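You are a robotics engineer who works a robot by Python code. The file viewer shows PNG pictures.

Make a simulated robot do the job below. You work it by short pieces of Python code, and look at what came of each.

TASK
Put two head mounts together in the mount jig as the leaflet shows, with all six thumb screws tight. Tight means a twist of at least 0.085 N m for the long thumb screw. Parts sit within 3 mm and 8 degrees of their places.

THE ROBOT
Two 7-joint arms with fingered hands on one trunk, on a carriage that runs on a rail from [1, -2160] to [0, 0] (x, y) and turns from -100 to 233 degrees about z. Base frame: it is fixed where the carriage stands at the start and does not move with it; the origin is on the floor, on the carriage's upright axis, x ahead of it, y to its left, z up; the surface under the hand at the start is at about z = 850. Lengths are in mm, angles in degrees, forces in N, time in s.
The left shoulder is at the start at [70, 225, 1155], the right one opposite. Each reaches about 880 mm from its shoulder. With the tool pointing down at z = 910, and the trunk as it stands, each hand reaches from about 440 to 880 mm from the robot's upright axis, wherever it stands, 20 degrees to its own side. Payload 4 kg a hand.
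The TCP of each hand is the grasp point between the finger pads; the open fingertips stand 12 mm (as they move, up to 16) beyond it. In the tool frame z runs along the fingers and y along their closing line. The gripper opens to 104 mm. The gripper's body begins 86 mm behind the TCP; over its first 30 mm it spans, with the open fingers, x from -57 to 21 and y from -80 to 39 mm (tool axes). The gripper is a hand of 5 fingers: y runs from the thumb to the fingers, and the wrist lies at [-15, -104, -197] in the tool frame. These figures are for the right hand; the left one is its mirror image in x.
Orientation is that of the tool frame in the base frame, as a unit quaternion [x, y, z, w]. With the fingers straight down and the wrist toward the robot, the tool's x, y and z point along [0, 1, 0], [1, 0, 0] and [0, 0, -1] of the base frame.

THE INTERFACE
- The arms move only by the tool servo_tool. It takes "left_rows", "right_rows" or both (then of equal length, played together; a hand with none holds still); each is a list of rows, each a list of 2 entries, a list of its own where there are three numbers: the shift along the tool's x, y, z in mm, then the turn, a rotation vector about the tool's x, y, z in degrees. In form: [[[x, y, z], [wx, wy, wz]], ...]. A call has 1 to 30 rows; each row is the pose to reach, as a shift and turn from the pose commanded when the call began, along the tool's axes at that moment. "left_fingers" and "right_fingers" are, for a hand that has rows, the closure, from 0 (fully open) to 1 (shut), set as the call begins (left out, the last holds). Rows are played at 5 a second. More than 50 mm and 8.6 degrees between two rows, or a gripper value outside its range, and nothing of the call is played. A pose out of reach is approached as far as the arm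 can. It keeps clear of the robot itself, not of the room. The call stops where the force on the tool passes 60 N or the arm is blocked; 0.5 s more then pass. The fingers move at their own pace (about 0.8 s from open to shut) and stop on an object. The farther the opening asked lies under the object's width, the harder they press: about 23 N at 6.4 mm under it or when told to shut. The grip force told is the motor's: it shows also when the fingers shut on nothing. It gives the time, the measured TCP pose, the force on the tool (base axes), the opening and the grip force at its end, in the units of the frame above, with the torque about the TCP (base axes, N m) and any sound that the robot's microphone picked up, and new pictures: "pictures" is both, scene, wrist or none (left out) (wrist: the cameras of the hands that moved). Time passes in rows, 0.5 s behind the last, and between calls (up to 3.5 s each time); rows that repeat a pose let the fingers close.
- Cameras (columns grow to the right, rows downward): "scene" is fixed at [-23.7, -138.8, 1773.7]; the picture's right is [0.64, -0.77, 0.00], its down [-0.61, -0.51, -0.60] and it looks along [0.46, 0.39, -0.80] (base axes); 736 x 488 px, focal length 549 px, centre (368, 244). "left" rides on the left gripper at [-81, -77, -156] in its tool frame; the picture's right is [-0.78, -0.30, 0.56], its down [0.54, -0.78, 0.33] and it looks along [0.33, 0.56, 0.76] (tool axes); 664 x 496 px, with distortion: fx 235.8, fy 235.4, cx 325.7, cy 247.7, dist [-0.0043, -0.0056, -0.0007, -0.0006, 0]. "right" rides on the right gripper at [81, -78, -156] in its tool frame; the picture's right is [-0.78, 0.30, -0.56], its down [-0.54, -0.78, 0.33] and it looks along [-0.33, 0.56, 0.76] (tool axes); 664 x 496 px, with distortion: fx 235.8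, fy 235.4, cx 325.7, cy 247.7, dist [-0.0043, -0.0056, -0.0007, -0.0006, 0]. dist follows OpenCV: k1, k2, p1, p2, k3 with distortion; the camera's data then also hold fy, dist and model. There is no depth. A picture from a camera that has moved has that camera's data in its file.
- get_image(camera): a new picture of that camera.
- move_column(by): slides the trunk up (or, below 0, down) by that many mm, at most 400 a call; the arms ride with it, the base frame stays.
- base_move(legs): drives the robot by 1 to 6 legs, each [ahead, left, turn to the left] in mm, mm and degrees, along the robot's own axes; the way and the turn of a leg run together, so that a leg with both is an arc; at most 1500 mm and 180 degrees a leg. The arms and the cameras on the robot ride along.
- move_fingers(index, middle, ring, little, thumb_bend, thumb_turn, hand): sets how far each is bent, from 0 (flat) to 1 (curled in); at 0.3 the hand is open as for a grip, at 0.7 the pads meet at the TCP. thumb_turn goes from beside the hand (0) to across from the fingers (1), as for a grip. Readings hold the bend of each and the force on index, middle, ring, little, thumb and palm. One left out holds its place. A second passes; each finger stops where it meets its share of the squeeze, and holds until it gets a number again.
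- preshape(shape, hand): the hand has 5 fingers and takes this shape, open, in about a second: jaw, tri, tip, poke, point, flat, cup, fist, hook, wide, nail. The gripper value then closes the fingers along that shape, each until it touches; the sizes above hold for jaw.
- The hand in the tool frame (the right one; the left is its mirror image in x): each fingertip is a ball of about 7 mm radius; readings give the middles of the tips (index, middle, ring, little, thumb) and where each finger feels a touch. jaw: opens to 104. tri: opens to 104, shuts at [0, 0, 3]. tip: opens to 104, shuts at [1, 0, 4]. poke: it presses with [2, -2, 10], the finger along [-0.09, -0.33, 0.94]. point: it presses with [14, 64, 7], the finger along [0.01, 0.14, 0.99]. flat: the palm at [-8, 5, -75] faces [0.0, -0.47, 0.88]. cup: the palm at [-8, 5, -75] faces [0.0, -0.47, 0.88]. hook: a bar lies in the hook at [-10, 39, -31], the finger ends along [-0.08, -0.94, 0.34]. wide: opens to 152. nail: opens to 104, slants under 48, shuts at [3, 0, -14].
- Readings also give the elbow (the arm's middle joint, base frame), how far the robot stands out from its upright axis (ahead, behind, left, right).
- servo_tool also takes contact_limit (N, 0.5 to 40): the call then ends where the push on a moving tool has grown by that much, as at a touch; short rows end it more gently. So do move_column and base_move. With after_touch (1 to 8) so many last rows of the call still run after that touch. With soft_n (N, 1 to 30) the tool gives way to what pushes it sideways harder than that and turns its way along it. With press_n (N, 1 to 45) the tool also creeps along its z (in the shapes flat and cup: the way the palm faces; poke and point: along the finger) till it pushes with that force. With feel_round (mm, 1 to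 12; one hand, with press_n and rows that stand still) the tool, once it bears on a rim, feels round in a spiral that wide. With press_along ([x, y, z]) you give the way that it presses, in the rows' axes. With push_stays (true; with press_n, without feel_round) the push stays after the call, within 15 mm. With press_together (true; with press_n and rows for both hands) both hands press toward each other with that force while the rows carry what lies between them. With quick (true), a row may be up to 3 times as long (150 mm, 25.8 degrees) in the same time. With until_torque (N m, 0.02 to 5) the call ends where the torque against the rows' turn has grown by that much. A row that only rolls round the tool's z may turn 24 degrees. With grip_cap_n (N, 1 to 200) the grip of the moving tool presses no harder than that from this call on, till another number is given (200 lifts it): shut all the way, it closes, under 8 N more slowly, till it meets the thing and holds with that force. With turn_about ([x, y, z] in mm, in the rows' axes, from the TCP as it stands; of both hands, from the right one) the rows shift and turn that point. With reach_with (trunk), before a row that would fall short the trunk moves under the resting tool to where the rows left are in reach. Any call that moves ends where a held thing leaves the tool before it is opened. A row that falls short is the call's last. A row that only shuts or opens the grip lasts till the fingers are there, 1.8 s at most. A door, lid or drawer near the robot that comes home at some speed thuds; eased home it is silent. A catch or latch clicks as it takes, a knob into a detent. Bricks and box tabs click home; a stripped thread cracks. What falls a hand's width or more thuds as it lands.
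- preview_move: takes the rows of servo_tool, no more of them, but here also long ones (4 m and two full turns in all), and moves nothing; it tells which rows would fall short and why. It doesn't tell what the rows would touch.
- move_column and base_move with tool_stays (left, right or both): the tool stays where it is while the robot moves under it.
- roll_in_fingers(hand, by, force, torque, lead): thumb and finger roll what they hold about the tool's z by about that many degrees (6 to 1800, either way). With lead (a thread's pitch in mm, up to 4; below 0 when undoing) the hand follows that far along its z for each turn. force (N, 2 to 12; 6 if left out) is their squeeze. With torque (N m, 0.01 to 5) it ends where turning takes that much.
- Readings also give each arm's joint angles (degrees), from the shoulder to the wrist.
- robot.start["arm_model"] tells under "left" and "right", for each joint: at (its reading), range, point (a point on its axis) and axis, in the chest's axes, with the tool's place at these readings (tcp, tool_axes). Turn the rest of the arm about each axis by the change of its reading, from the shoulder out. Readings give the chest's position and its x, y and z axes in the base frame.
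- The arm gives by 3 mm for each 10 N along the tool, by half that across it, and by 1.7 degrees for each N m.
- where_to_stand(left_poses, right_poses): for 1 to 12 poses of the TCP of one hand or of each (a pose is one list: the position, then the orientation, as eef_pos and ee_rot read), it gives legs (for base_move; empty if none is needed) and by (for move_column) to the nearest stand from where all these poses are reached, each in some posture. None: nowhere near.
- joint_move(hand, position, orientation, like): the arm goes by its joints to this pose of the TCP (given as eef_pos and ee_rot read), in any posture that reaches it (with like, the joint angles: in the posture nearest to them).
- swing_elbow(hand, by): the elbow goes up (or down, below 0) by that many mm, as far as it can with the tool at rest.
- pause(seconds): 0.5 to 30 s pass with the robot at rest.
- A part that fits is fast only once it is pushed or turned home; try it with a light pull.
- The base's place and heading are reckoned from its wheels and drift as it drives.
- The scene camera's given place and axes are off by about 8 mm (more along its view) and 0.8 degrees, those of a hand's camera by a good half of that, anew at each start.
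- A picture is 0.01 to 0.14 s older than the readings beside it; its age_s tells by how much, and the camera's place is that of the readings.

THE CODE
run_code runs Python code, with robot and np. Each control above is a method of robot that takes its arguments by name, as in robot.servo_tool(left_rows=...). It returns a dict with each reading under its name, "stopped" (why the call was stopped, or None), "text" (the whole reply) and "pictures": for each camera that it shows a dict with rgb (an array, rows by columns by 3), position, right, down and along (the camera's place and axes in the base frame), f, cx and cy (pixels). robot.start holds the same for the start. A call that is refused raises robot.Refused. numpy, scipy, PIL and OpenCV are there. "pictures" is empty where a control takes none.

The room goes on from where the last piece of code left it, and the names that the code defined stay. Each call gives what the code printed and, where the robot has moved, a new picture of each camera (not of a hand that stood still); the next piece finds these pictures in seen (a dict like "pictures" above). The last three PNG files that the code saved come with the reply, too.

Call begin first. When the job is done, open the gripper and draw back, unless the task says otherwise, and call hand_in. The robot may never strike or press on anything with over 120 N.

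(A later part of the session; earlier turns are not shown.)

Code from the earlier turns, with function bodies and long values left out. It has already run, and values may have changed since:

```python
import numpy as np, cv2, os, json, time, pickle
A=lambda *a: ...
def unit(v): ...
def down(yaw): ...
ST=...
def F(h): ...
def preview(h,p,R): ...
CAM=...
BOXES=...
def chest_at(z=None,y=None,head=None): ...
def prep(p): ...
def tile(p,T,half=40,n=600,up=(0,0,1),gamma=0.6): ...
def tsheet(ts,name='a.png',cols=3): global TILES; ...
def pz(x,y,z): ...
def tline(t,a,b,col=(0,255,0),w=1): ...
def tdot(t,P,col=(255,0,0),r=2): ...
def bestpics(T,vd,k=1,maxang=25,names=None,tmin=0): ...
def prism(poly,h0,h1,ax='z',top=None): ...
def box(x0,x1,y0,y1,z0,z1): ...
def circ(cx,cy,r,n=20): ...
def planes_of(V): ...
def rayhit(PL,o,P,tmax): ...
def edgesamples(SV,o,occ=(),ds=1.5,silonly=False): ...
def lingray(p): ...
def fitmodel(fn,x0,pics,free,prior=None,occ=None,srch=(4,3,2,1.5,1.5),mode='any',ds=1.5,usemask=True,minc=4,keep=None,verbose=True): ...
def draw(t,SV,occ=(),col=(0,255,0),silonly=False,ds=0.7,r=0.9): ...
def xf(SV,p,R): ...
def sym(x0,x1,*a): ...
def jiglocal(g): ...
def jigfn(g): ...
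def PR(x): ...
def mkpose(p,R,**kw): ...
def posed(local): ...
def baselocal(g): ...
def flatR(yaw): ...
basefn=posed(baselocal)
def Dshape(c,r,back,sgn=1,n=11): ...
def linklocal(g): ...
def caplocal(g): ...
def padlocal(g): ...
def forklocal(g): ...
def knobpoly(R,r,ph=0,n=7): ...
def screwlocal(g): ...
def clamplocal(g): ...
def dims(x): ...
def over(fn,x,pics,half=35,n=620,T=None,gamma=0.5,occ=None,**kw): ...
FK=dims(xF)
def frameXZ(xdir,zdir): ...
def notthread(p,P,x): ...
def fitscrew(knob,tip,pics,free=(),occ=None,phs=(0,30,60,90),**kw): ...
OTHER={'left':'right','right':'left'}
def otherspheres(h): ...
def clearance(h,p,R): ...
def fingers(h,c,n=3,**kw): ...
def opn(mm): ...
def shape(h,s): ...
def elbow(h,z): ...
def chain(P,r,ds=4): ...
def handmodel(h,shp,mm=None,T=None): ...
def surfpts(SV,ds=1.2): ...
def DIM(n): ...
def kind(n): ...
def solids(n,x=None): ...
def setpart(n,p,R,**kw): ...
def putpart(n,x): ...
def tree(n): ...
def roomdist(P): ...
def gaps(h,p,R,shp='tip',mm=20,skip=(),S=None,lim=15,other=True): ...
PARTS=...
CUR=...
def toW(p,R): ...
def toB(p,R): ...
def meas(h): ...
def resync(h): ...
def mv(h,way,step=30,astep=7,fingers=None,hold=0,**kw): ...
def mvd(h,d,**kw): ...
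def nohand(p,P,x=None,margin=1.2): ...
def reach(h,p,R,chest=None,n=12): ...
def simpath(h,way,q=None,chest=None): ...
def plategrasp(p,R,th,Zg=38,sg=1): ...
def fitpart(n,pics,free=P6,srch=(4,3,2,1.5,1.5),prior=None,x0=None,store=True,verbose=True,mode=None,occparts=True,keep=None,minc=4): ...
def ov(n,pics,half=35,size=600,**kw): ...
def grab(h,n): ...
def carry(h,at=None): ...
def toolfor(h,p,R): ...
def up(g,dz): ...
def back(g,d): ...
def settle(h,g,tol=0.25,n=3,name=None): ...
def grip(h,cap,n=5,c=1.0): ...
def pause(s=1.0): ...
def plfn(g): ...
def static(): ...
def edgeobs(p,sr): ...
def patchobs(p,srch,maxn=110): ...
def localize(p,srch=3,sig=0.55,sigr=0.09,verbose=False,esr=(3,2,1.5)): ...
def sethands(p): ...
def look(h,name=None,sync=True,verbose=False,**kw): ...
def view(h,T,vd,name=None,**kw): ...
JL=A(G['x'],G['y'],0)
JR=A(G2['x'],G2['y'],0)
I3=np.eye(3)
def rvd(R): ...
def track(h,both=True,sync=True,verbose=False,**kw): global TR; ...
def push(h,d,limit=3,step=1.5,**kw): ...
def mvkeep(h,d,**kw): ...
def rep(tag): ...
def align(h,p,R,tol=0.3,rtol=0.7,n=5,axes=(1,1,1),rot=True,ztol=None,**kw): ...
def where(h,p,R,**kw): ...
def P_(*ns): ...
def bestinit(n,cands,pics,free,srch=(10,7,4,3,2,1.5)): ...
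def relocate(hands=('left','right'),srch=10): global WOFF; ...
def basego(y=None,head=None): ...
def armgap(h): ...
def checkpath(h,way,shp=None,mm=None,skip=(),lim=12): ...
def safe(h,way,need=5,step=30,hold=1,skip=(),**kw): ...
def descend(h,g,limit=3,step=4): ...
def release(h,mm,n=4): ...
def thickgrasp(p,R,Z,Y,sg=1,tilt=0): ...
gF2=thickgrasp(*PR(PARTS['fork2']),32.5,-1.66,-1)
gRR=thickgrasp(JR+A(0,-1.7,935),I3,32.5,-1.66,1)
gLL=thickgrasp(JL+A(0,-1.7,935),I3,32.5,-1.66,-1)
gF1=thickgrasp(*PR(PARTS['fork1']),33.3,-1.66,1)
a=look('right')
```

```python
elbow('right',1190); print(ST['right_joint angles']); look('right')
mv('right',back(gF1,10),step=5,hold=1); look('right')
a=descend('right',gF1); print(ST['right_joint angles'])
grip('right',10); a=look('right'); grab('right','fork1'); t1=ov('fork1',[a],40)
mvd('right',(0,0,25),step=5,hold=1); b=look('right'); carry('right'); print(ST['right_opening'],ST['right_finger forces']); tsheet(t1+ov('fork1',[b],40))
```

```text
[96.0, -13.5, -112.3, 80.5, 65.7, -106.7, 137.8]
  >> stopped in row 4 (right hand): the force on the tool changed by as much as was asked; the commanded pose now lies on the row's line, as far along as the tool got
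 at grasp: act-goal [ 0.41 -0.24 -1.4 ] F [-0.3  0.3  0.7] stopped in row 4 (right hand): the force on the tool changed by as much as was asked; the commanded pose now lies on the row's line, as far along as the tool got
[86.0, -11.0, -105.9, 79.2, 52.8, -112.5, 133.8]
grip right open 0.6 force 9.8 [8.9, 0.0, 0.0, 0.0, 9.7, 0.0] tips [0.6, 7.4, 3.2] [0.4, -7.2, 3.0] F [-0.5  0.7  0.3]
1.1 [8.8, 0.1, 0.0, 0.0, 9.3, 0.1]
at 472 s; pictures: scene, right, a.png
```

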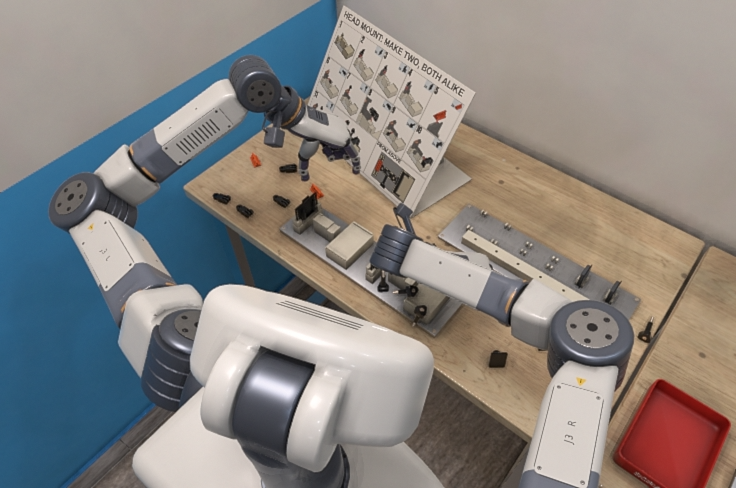

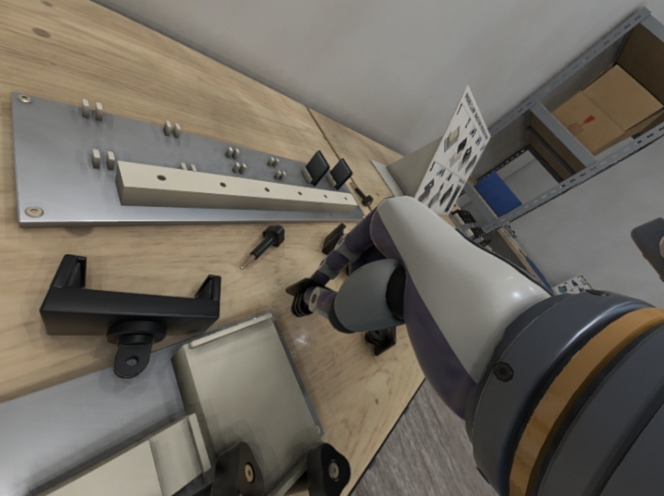

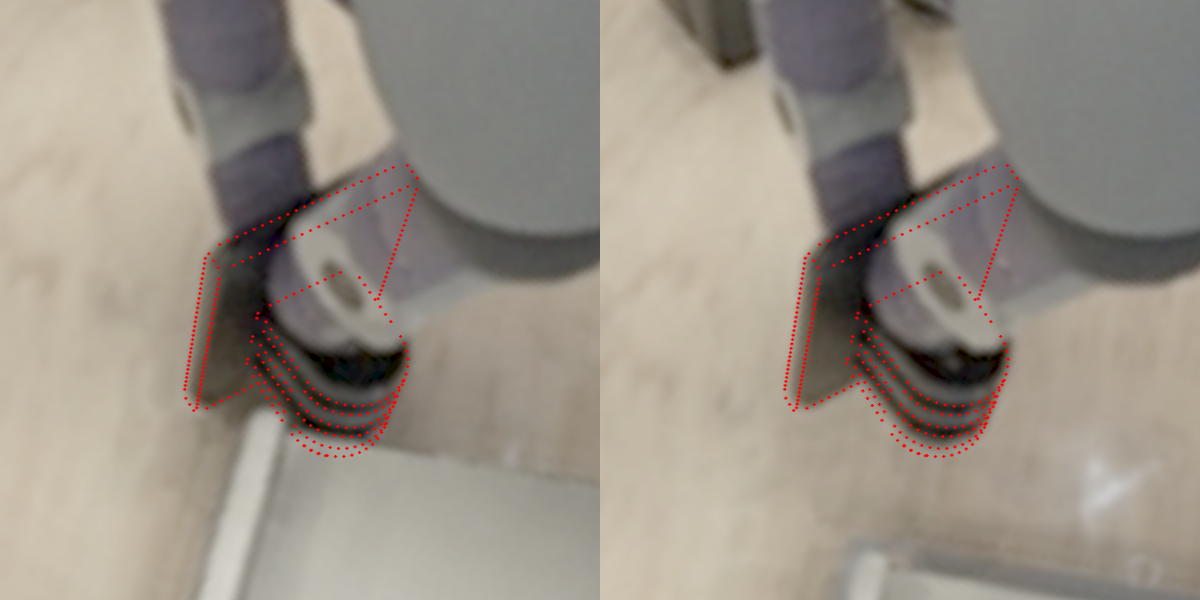

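```python
lib23=r'''
def observe(h,T,dirs,half=35,pts=None,**kw):
    o=OTHER[h]; S=handmodel(o,ST[o+'_shape'],T=ST[o+'_fingertips']); C=CUR[o][0]+S[:,:3]@CUR[o][1].T; r=S[:,3]; T=A(T); pts=[T] if pts is None else pts
    PL=[planes_of(V) for V in static()]
    def vis(p,R):
        c=p+R@CAM[h][0]
        for q in pts:
            d=unit(q-c); L=np.linalg.norm(q-c); t=(C-c)@d; m=(t<L-6)&(((C-c)**2).sum(1)-t*t<(r+2)**2)
            if m.any(): return False
        return not rayhit(PL,c,np.array(pts),0.98).any()
    for vd in dirs:
        a=view(h,T,vd,None,half=half,extra=vis,**dict(dict(N=2500,dr=(90,240),top=40,spread=0.15),**kw))
        if a is not None:
            print('  dir',unit(a['position']-T),'gaps',gaps(h,*CUR[h],S=handmodel(h,ST[h+'_shape'],T=ST[h+'_fingertips']),lim=30)); return a
'''
open('/workdir/lib23.py','w').write(lib23); exec(lib23)
BOXES['jig']=([415,65,850],[540,490,925]); BOXES['asmL']=([445,435,850],[525,475,950]); BOXES['asmR']=([445,235,850],[525,275,950])
pb,Rb=PR(PARTS['baseB']); print(pb,rvd(Rb))
gf=toolfor('right',pb+A(0,-2,70),I3)
safe('right',[up(CUR['right'],70),(A(510,150,1020),down(40)),up(gf,20),gf]); print(ST['right_joint angles']); carry('right')
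shape('left','fist'); resync('left')
b=observe('left',pb+A(0,-5,62),[(1,-0.15,0.35),(-1,0.1,0.3),(1,0.5,0.5)],half=45,pts=[pb+A(0,-5,z) for z in(45,70,85)])
q,Q=track('right',verbose=True); print(q-pb,rvd(Q)); tsheet(ov('fork1',TR,45,700))
```

```text
[485.27 254.95 886.37] [-0.42 -0.21 -0.16]
 path {} ik 0.000 qmargin 3 forearm 128 [ 91.  -7. -87.  69.  99. -57. -16.]
[91.3, -7.4, -87.1, 68.6, 100.0, -56.8, -16.3]
view left res 1.64 err 1.9 nloc (62, 542) [0.11 0.09 0.07] q [  96.   30. -108.   56.   81. -116.   52.]
  dir [ 0.9  -0.08  0.42] gaps {}
fork1 p [486.72 253.17 955.62] d [ 0.07  0.2  -0.21] rot [-2.17 -1.43  3.29] sd [0.2  0.06 0.08 0.2  0.56 0.28] n 169 med 0.15
[ 1.45 -1.79 69.25] [-1.97 -1.54  3.15]
at 484 s; pictures: scene, right, left, a.png
```

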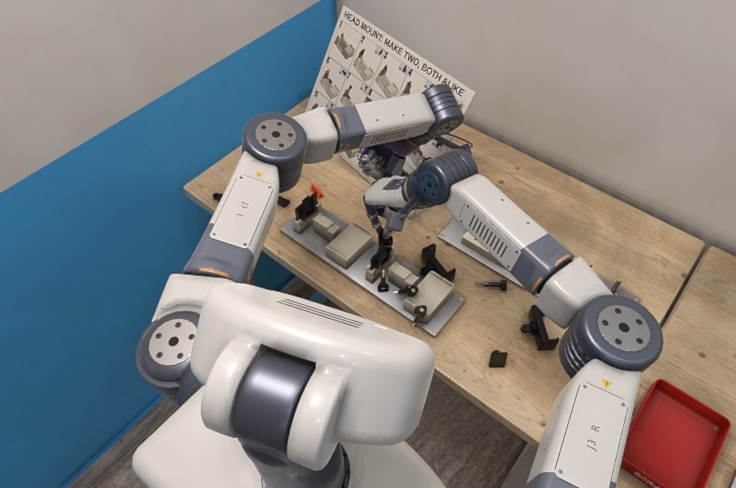

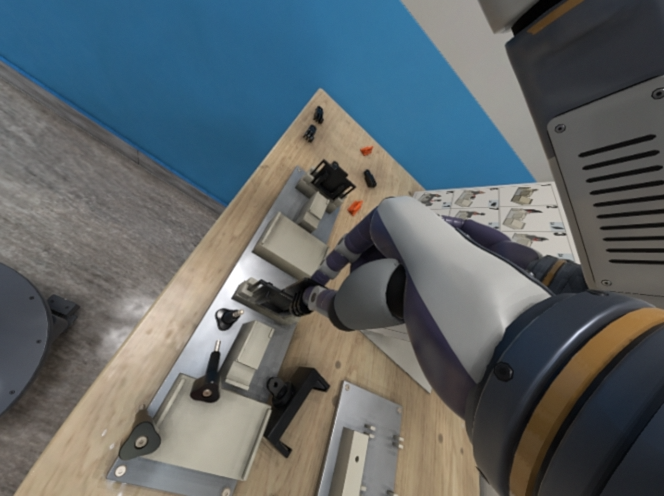

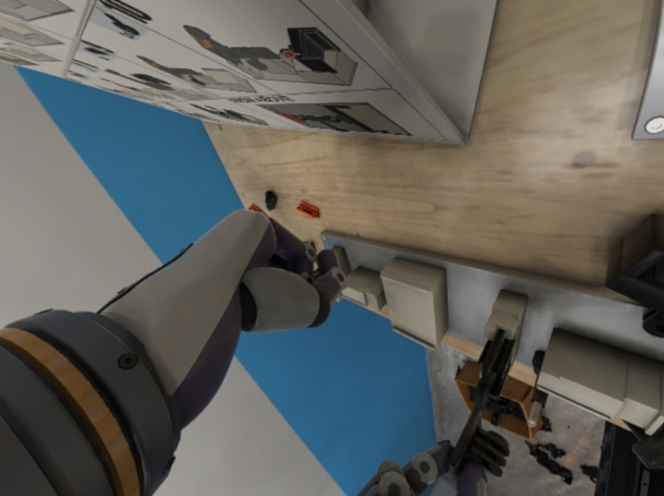

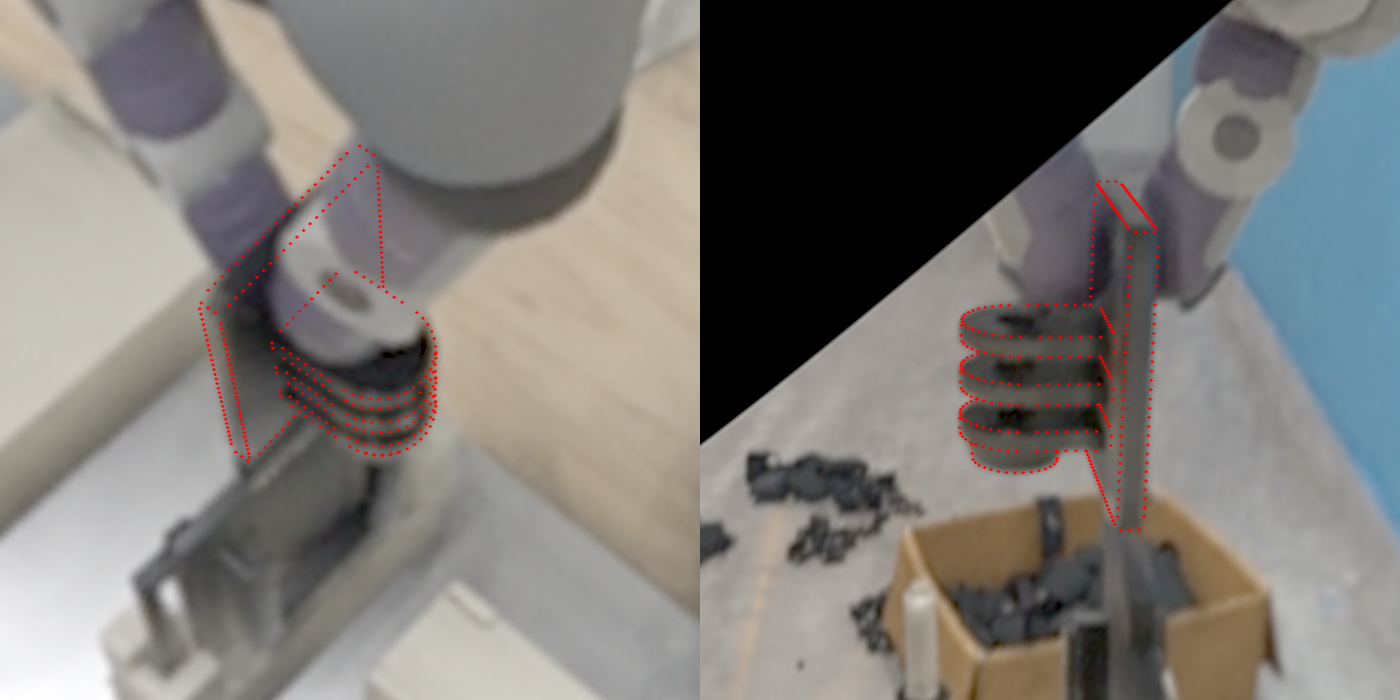

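```python
fitpart('baseB',TR,['x','y','rx','rz'],store=False)
gl=lambda Z,Y=-2.4: pb+Rb@A(0,Y,Z)
align('right',gl(60,-3),Rb,ztol=(0.4,0.4,1.5))
mv('right',CUR['right'][0]+A(0,0,-10),step=3,contact_limit=3)
align('right',gl(45),Rb,ztol=(0.3,0.3,1),prior=dict(x=0.5,y=0.5,z=0.5,rx=1,ry=0.7,rz=0.7))
print(F('right')); tsheet(ov('fork1',TR,40,700,T=gl(52),gamma=0.4))
```

```text
baseB p [485.66 256.02 886.37] d [0.38 1.07 0.  ] rot [1.2  0.   0.22] sd [0.07 0.07 0.13 0.11] n 330 med 0.40
 align 0 err [-1.74 -0.78 -9.24] rot [ 1.52  1.2  -3.28] n 171 med 0.15 sd [0.2  0.06 0.08]
 align 4 err [-0.1  -0.16 -0.04] rot [-0.12  0.31  0.32] n 163 med 0.16 sd [0.21 0.08 0.1 ]
 align 0 err [ 0.38  0.27 -5.49] rot [-0.06  0.24  0.15] n 118 med 0.14 sd [0.21 0.1  0.13]
 align 5 err [-0.07 -0.46 -0.3 ] rot [-0.12  0.2  -0.37] n 97 med 0.16 sd [0.23 0.12 0.16]
[-0.3  0.3 -0.3]
at 492 s; pictures: scene, right, a.png
```

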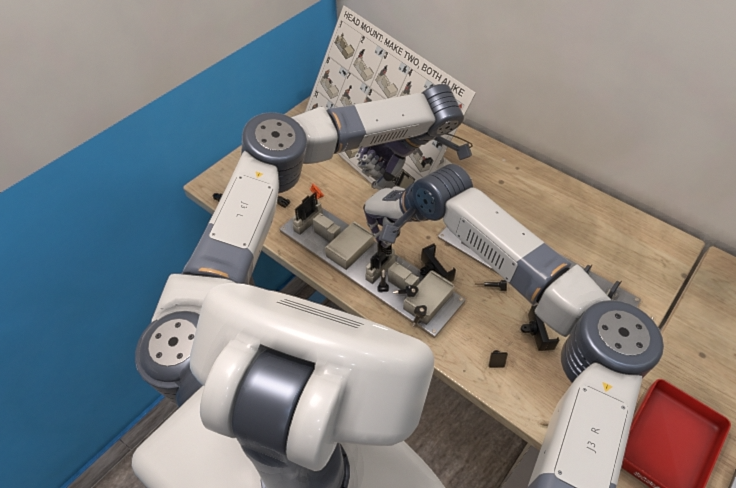

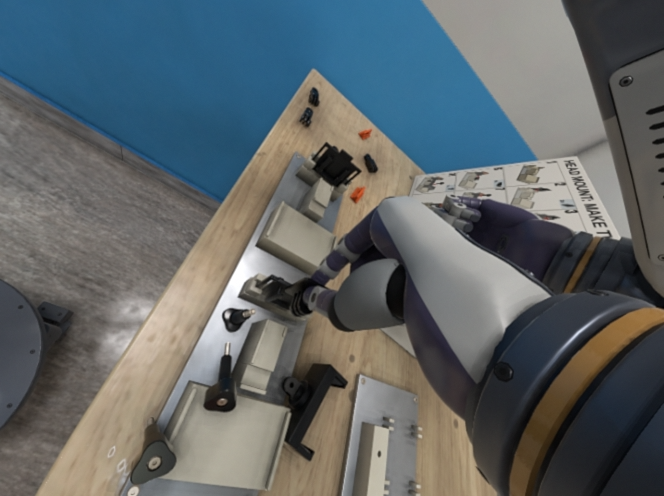

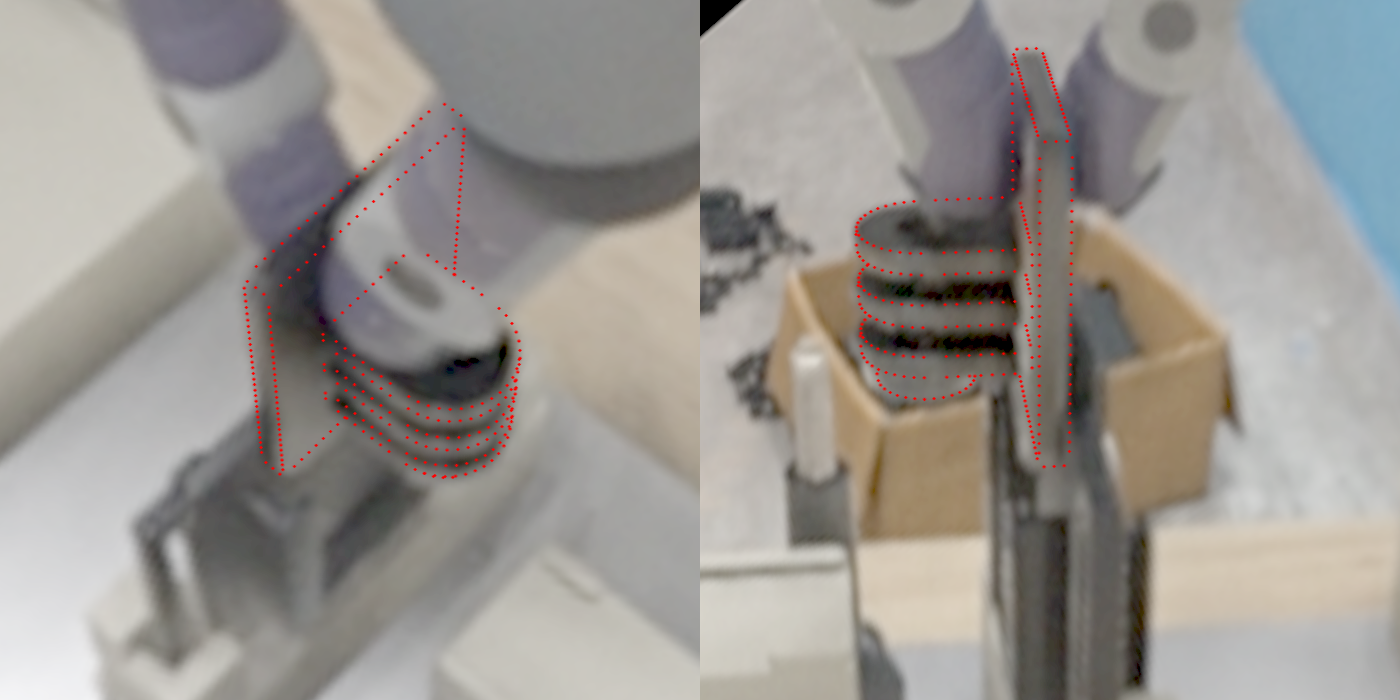

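```python
TP_=dict(x=0.5,y=0.5,z=0.7,rx=1,ry=0.7,rz=0.7)
r=push('right',(0,0,-7),3,step=1); q,Q=where('right',pb,Rb,prior=TP_)
if not r['stopped']:
    r=push('right',(0,0,-5),3,step=1); q,Q=where('right',pb,Rb,prior=TP_)
tsheet(ov('fork1',TR,40,700,T=gl(48),gamma=0.4))
```

```text
push moved [-0.18  1.06 -6.53] F [ 1.3 -0.2  0.1] T [ 0.    0.02 -0.03] stop None open 0.2
 part-goal [-0.27 -1.57 39.24] rot [-0.16  0.06  0.69] n 106 med 0.16 F [ 1.3 -0.2  0.1] cmd-act [-0.08 -0.11 -0.85]
 push moved [ 0.38  1.63 -4.11] F [-0.3  0.1 -0.1] T [0.01 0.   0.01] stop None open 0.2
 part-goal [-0.3  -1.54 34.15] rot [-0.37  0.29  0.76] n 104 med 0.17 F [-0.3  0.1 -0.1] cmd-act [-0.17 -0.19 -0.73]
at 494 s; pictures: scene, right, a.png
```

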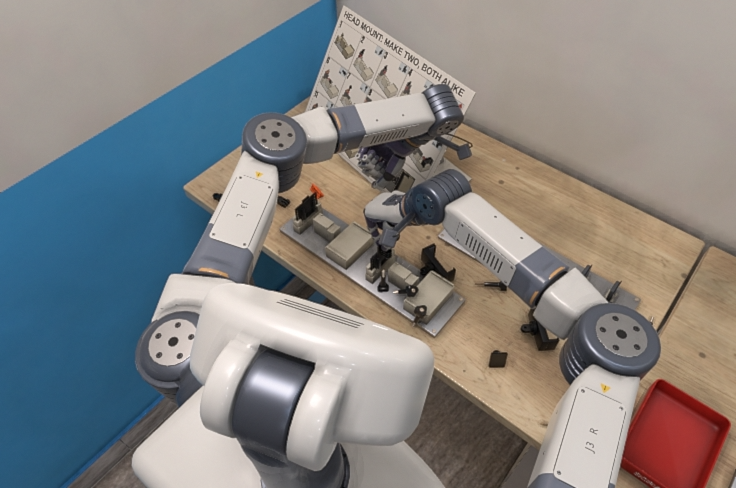

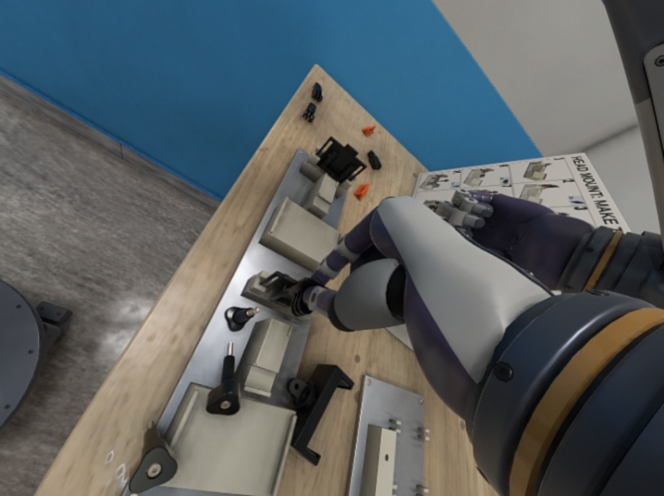

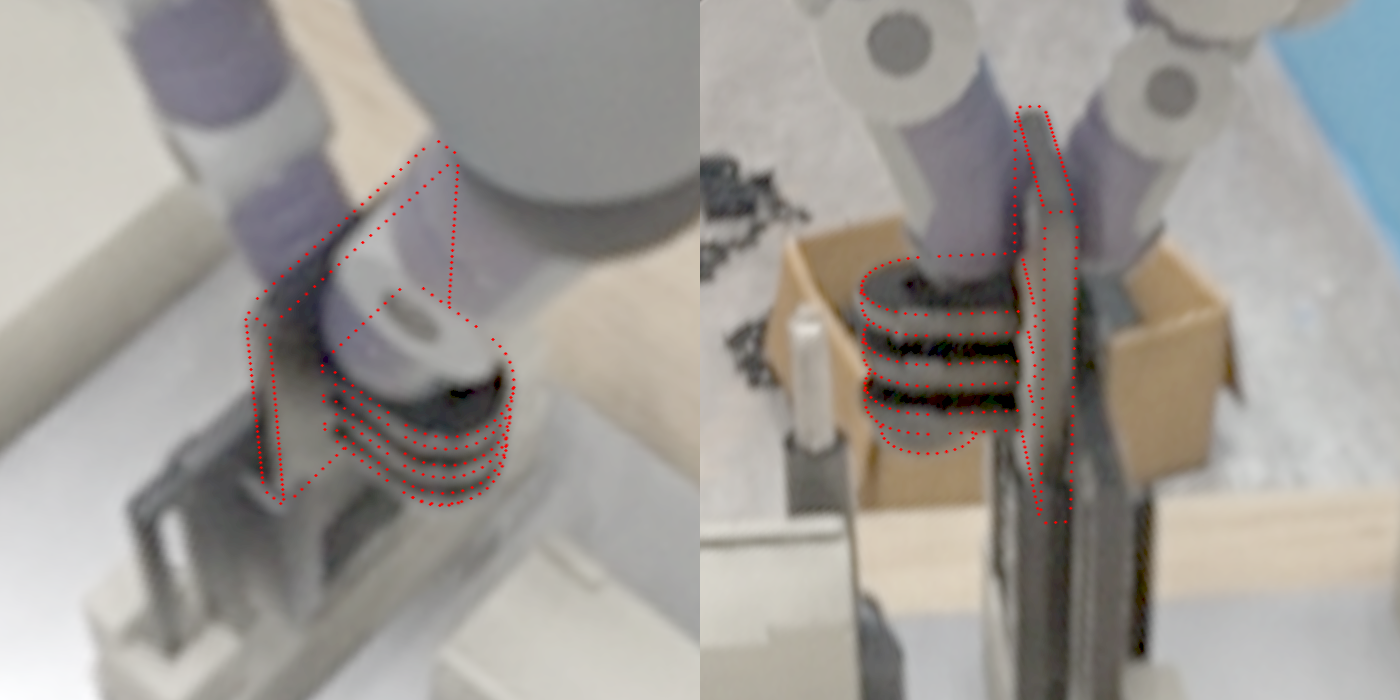

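```python
r=push('right',(0,0,-3.5),2,step=1); q,Q=where('right',pb,Rb,prior=TP_)
release('right',14); mvd('right',(0,0,12),step=4,hold=1)
a=look('right'); b=look('left',sync=False)
tsheet([tile(p,gl(35),40,700,gamma=0.4) for p in(a,b)])
```

```text
push moved [-0.36  1.47 -2.01] F [ 0.3 -0.1  0.9] T [0.   0.02 0.  ] stop None open 0.2
 part-goal [-0.66 -1.54 30.97] rot [-0.34  0.31  1.02] n 108 med 0.19 F [ 0.3 -0.1  0.9] cmd-act [ 0.15 -0.19 -1.07]
at 498 s; pictures: scene, right, a.png
```

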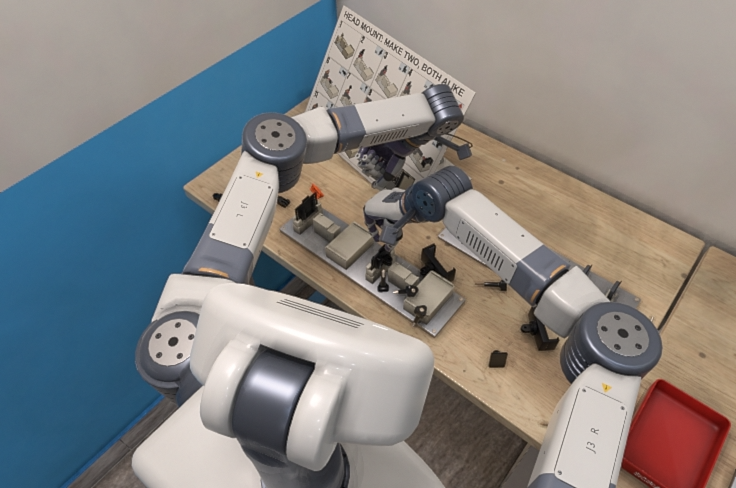

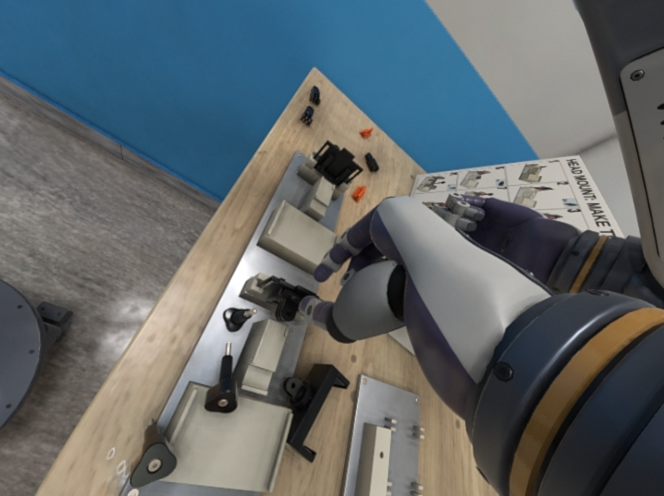

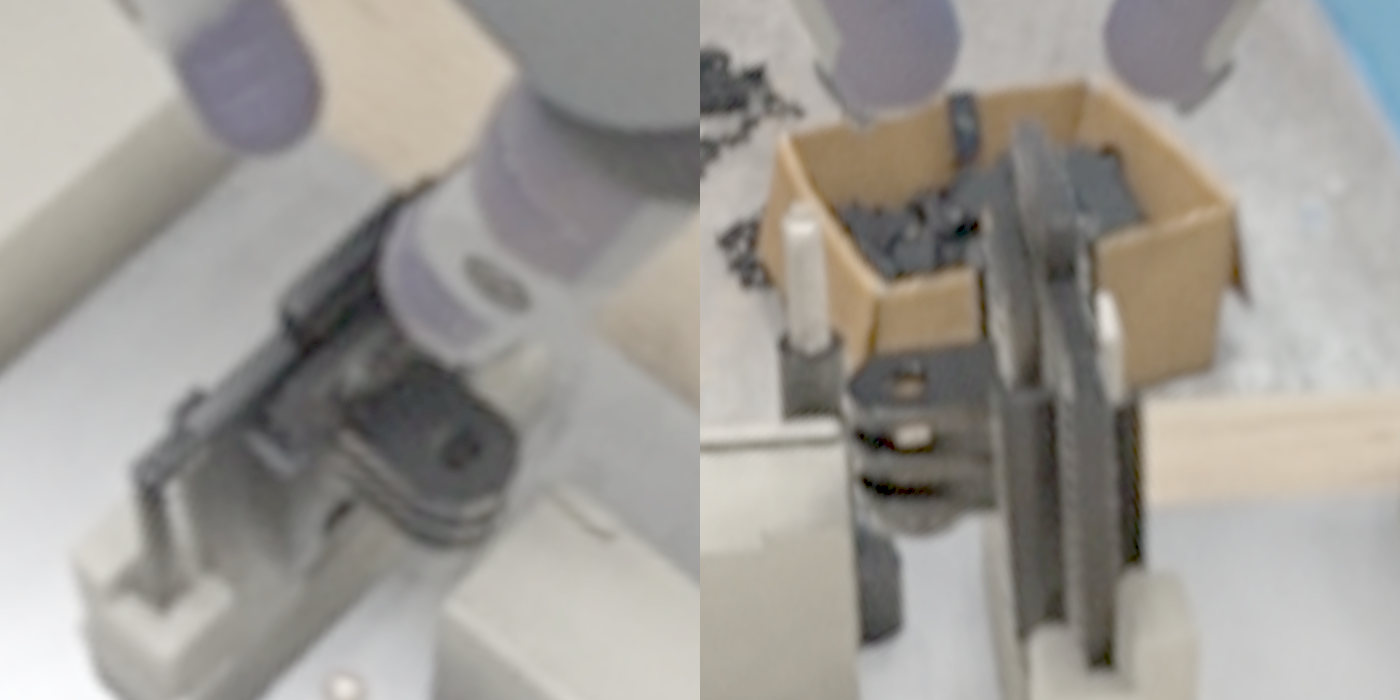

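```python
mvd('right',(0,10,25),step=10,hold=1); a=look('right'); b=look('left',sync=False)
setpart('fork1',pb+A(0,-2,11),Rb); x=fitpart('fork1',[a,b],['x','y','z','rx'],srch=(5,3,2,1.5),minc=3)
p,R=PR(PARTS['fork1']); print('hole',p+R@A(0,-FK['c'],FK['zc'])-JR,'bottom above plate bottom',p[2]-pb[2])
tsheet(ov('fork1',[a,b],35,700,gamma=0.4))
```

```text
fork1 p [485.27 252.23 896.55] d [-0.   -0.72 -0.81] rot [3.08 0.   0.  ] sd [0.12 0.2  0.17 0.45] n 75 med 0.18
hole [  0.16 -18.46 911.14] bottom above plate bottom 10.18531316700728
at 499 s; pictures: scene, right, a.png
```

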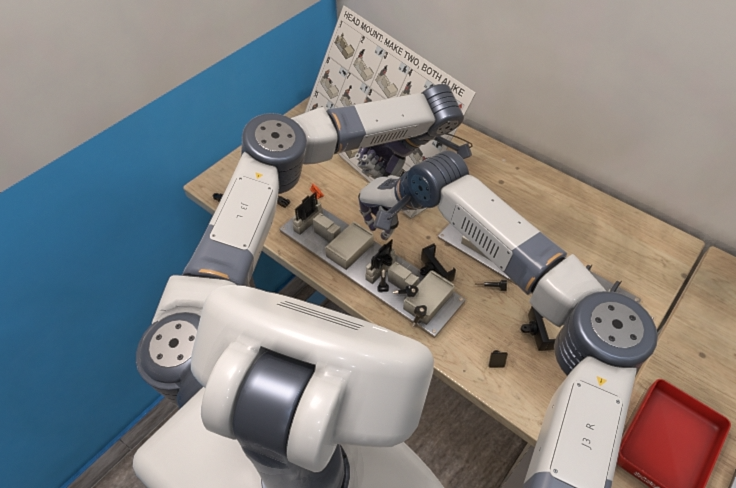

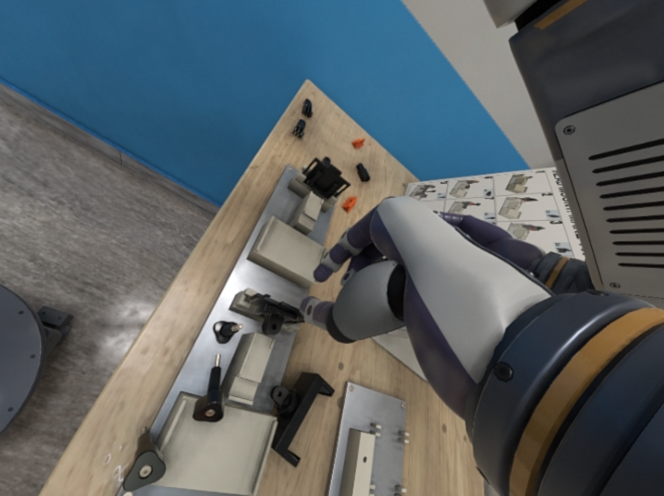

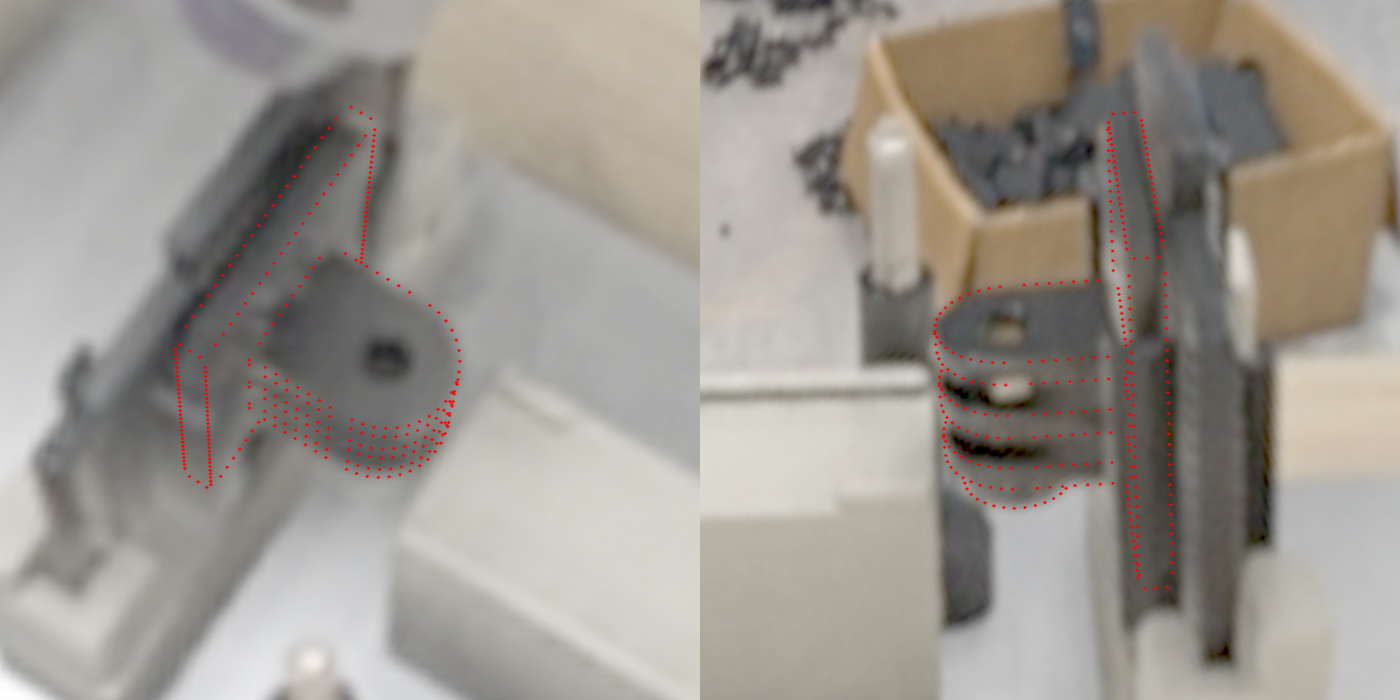

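```python
def pickthick(h,n,Z,Y,mm,sg=1,tilt=0,via=(),cap=10,free=('x','y')):
    g=thickgrasp(*PR(PARTS[n]),Z,Y,sg,tilt); fingers(h,opn(mm))
    safe(h,list(via)+[back(g,70),back(g,22)]); a=look(h); x=fitpart(n,[a],list(free),store=False)
    if np.linalg.norm(PR(x)[0]-PR(PARTS[n])[0])>2 or x['_n']<30: tsheet(ov(n,[a],40)); raise RuntimeError('part not where expected')
    mv(h,back(g,10),step=5,hold=1); look(h); descend(h,g); grip(h,cap); look(h); grab(h,n)
    mv(h,back(CUR[h],25),step=5,hold=1); b=look(h); carry(h); print('lifted: open',ST[h+'_opening'],ST[h+'_finger forces']); return b
b=pickthick('right','pad1',37,3.8,20,via=[(A(520,150,1030),down(85)),(A(660,-40,1000),down(90))])
tsheet(ov('pad1',[b],40))
```

```text
path {} ik 0.006 qmargin 5 forearm 133 [ 86.  -2. -78.   7. 112. -82. -84.]
  >> right hand out of reach, approached as far as the arm can: row 18 (row 18: the arm is stretched; short by 23.0 mm and 0.0 degrees)
Traceback (most recent call last):
  File "code78", line 8, in <module>
    b=pickthick('right','pad1',37,3.8,20,via=[(A(520,150,1030),down(85)),(A(660,-40,1000),down(90))])
  File "code78", line 4, in pickthick
    safe(h,list(via)+[back(g,70),back(g,22)]); a=look(h); x=fitpart(n,[a],list(free),store=False)
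    ~~~~^^^^^^^^^^^^^^^^^^^^^^^^^^^^^^^^^^^^^
RuntimeError: move ended early
at 505 s; pictures: scene, right
```

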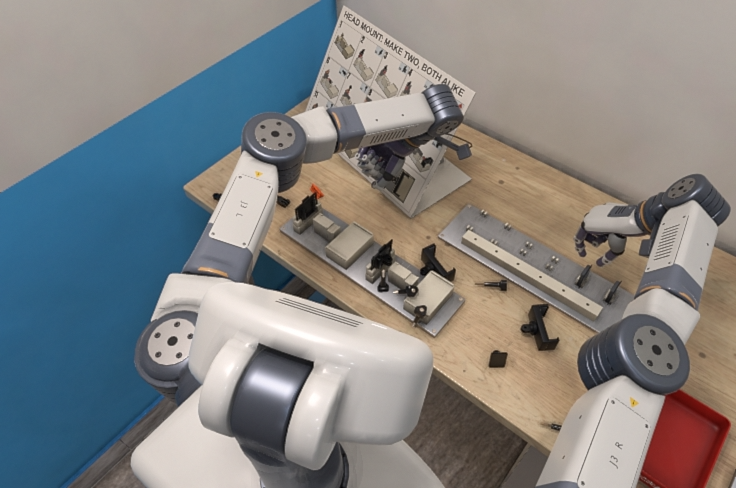

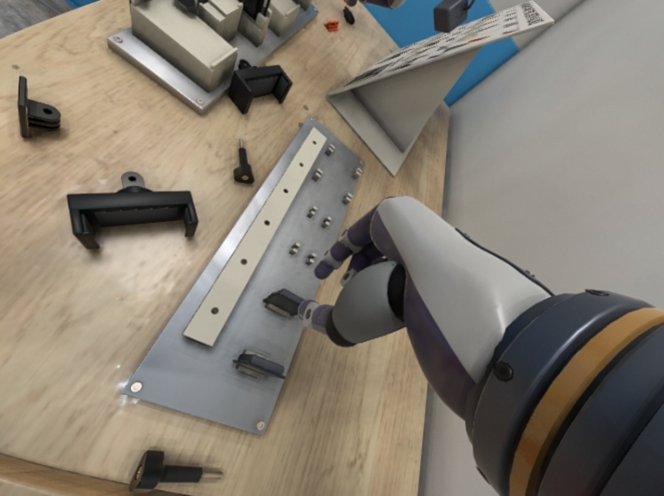

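```python
resync('right')
b=pickthick('right','pad1',37,3.8,20,tilt=-18)
tsheet(ov('pad1',[b],40)); print(ST['right_joint angles'])
```

```text
path {} ik 0.000 qmargin 36 forearm 114 [ 79.  22. -77.  59.  98. -60. -66.]
pad1 p [717.18 -74.79 858.23] d [-0.44  0.04  0.  ] rot [0. 0. 0.] sd [0.15 0.08] n 101 med 0.11
 at grasp: act-goal [ 0.48 -0.08  0.03] F [-0.1 -0.5 -0.2] None
grip right open 3.9 force 9.8 [8.9, 0.0, 0.1, 0.0, 10.0, 0.0] tips [1.8, 8.9, 3.8] [-0.7, -9.5, 2.9] F [ 0.8 -1.1 -0.2]
lifted: open 3.2 [10.2, 0.0, 0.0, 0.0, 10.2, 0.1]
[80.3, 22.2, -78.8, 58.5, 100.2, -59.3, -66.4]
at 513 s; pictures: scene, right, a.png
```

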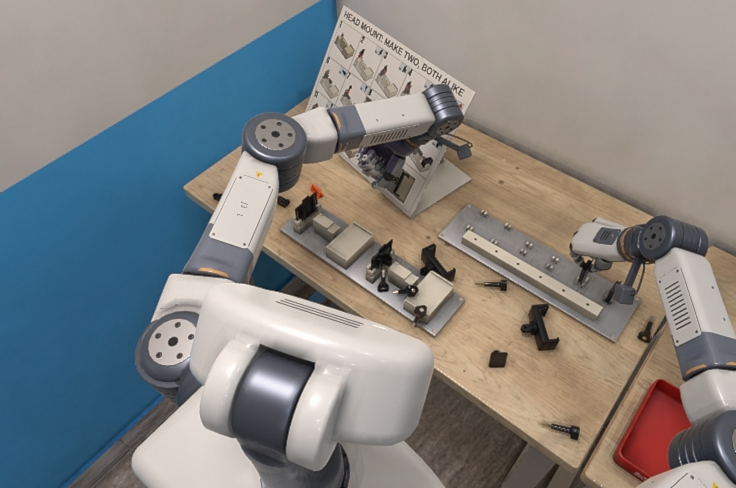

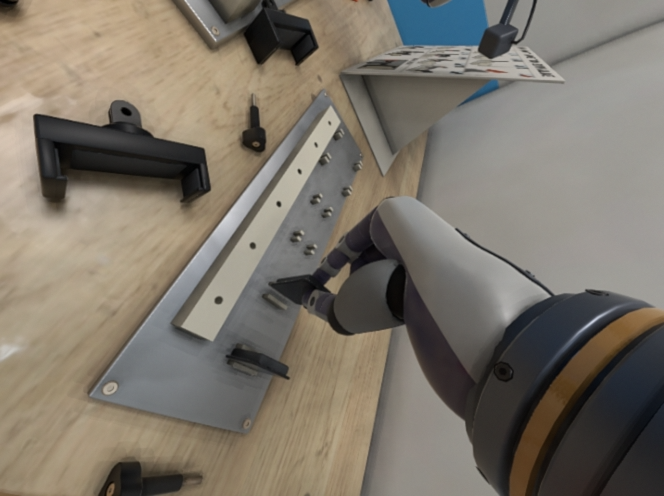

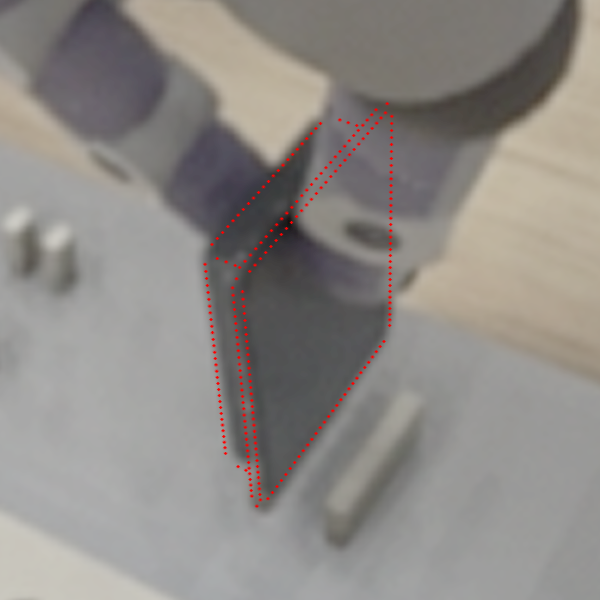

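```python
gp=toolfor('right',pb+A(0,3,70),I3)
safe('right',[up(CUR['right'],70),(A(540,120,1030),gp[1]),up(gp,20),gp]); print(ST['right_joint angles']); carry('right')
b=observe('left',pb+A(0,3,58),[(1,0.25,0.85),(1,0.4,0.7)],half=45,pts=[pb+A(0,4,z) for z in(42,70,85)],spread=0.1)
q,Q=track('right',verbose=True,srch=(6,4,3,2,1.5)); print(q-pb,rvd(Q))
x=fitpart('baseB',TR,['x','y','rx','rz'],store=False)
tsheet([draw(t,basefn(x),col=(0,255,0),ds=1.5) for t in ov('pad1',TR,55,800,T=pb+A(0,0,58),gamma=0.4)])
```

```text
path {} ik 0.001 qmargin 16 forearm 113 [ 93.  -7. -89.  80.  76. -54.  -3.]
[93.2, -7.4, -88.9, 80.0, 76.5, -53.7, -2.7]
view left res 1.54 err 0.5 nloc (110, 611) [0.06 0.05 0.06] q [ 102.   40. -111.   66.   91. -114.   60.]
  dir [0.8  0.11 0.59] gaps {}
pad1 p [487.23 258.04 956.71] d [ 1.02 -0.5   0.69] rot [-1.2  -2.17  0.49] sd [0.17 0.05 0.12 0.13 0.46 0.13] n 183 med 0.22
[ 1.95  3.08 70.34] [-1.23 -2.14  0.13]
baseB p [484.65 254.97 886.37] d [-0.63  0.01  0.  ] rot [2.14 0.   0.36] sd [0.13 0.07 0.11 0.1 ] n 245 med 0.25
at 519 s; pictures: scene, right, left, a.png
```

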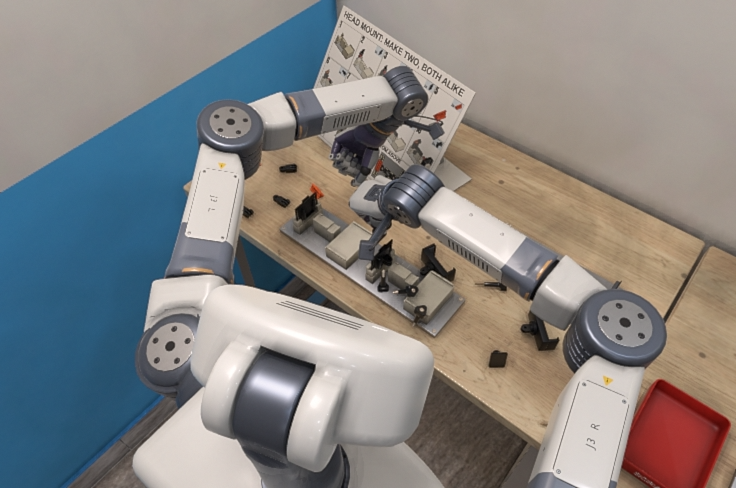

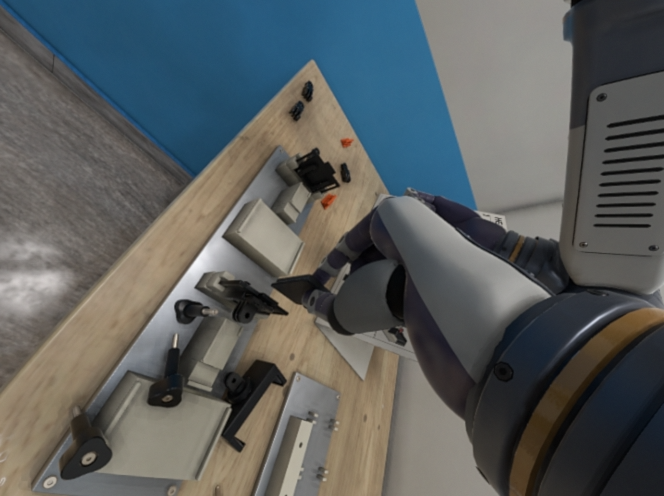

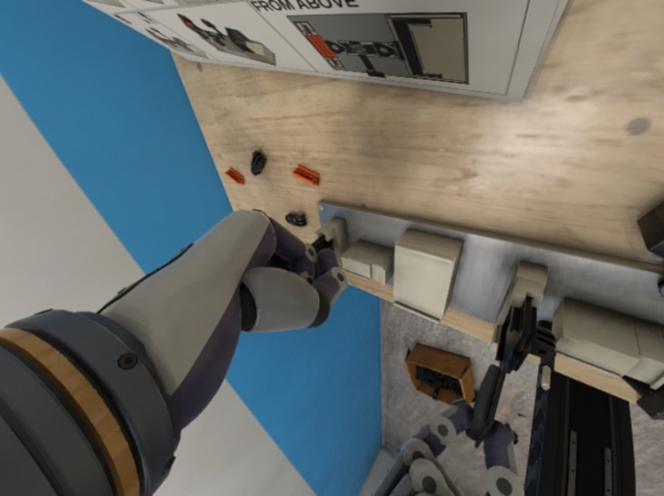

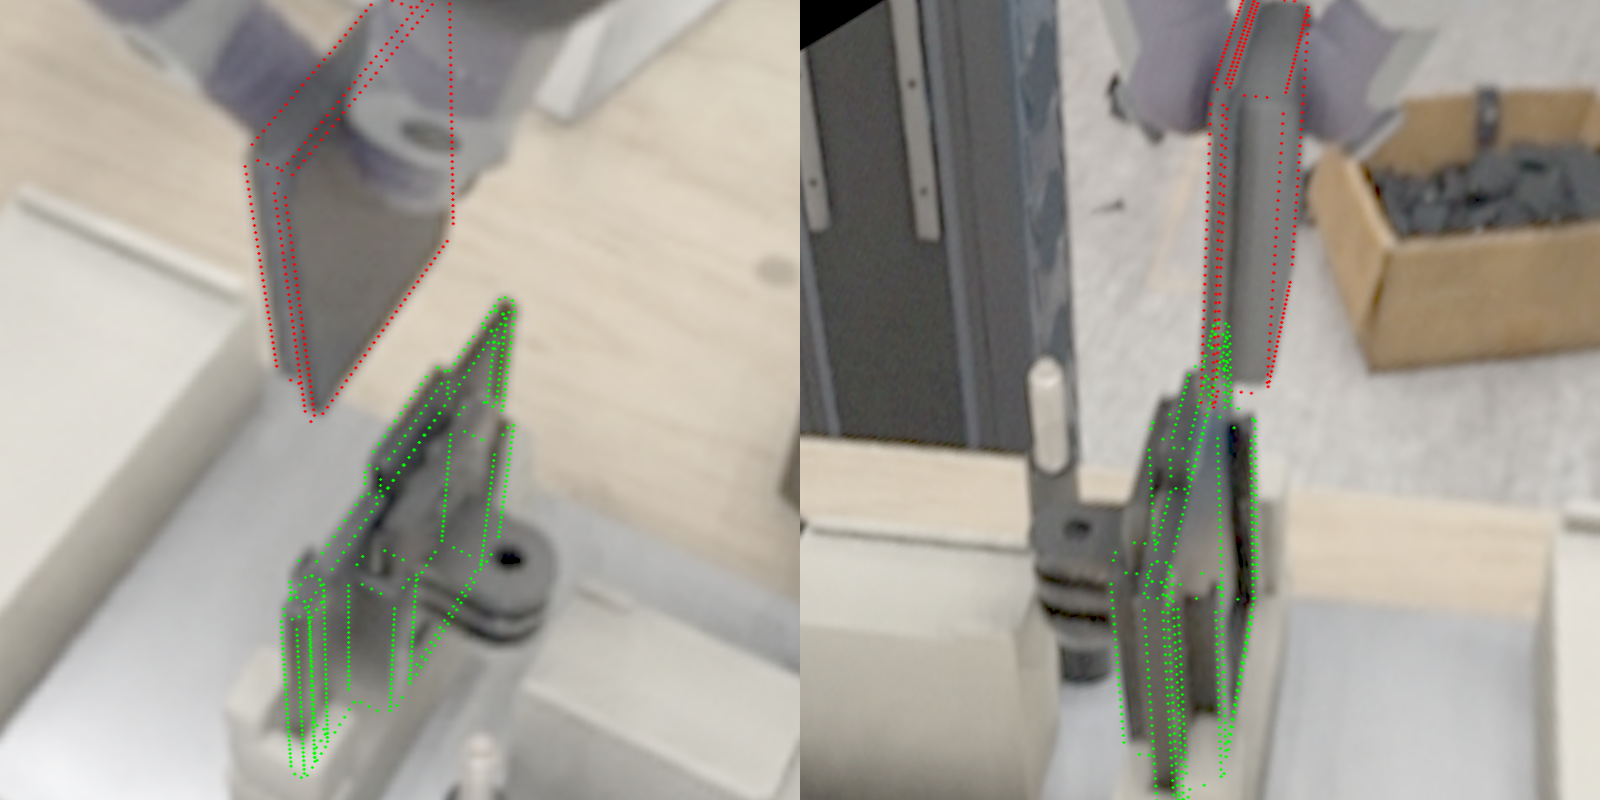

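```python
p,R=PR(x); setpart('baseB',A(485.05,p[1],p[2]),R); pb,Rb=PR(PARTS['baseB'])
gl=lambda Z,Y=1.9: pb+Rb@A(0,Y,Z)
align('right',gl(60,2.8),Rb,ztol=(0.35,0.4,1.5),n=4)
mv('right',CUR['right'][0]-12*Rb[:,2],step=3,contact_limit=3)
align('right',gl(44,1.8),Rb,ztol=(0.3,0.3,1),prior=TP_)
r=push('right',-7*Rb[:,2],3,step=1); q,Q=track('right',sync=False,prior=TP_); print(Rb.T@(q-pb),rvd(Q@Rb.T))
if not r['stopped']:
    r=push('right',-6*Rb[:,2],3,step=1); q,Q=track('right',sync=False,prior=TP_); print(Rb.T@(q-pb),rvd(Q@Rb.T))
tsheet(ov('pad1',TR,40,700,T=gl(48),gamma=0.4))
```

```text
align 0 err [ -2.4   -2.09 -10.28] rot [2.93 1.94 0.06] n 181 med 0.22 sd [0.17 0.05 0.12]
 align 1 err [-0.16 -0.32  0.92] rot [-0.   -0.21  0.03] n 162 med 0.14 sd [0.19 0.05 0.15]
 align 0 err [-0.63 -1.44 -3.86] rot [-0.08 -0.26  0.05] n 137 med 0.08 sd [0.17 0.06 0.14]
 align 5 err [ 0.44 -0.91  0.09] rot [-0.39  0.    0.3 ] n 112 med 0.08 sd [0.17 0.07 0.18]
 push moved [ 0.18  0.96 -6.74] F [0.7 1.4 1. ] T [ 0.06 -0.02 -0.03] stop None open 2.8
[-0.05  3.22 37.51] [1.01 0.01 0.76]
 push moved [ 0.53  1.9  -5.51] F [-0.3  0.7  1.7] T [ 0.05 -0.01 -0.05] stop None open 2.8
[ 0.55  3.28 31.8 ] [ 0.88 -0.3   0.84]
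at 529 s; pictures: scene, right, a.png
```

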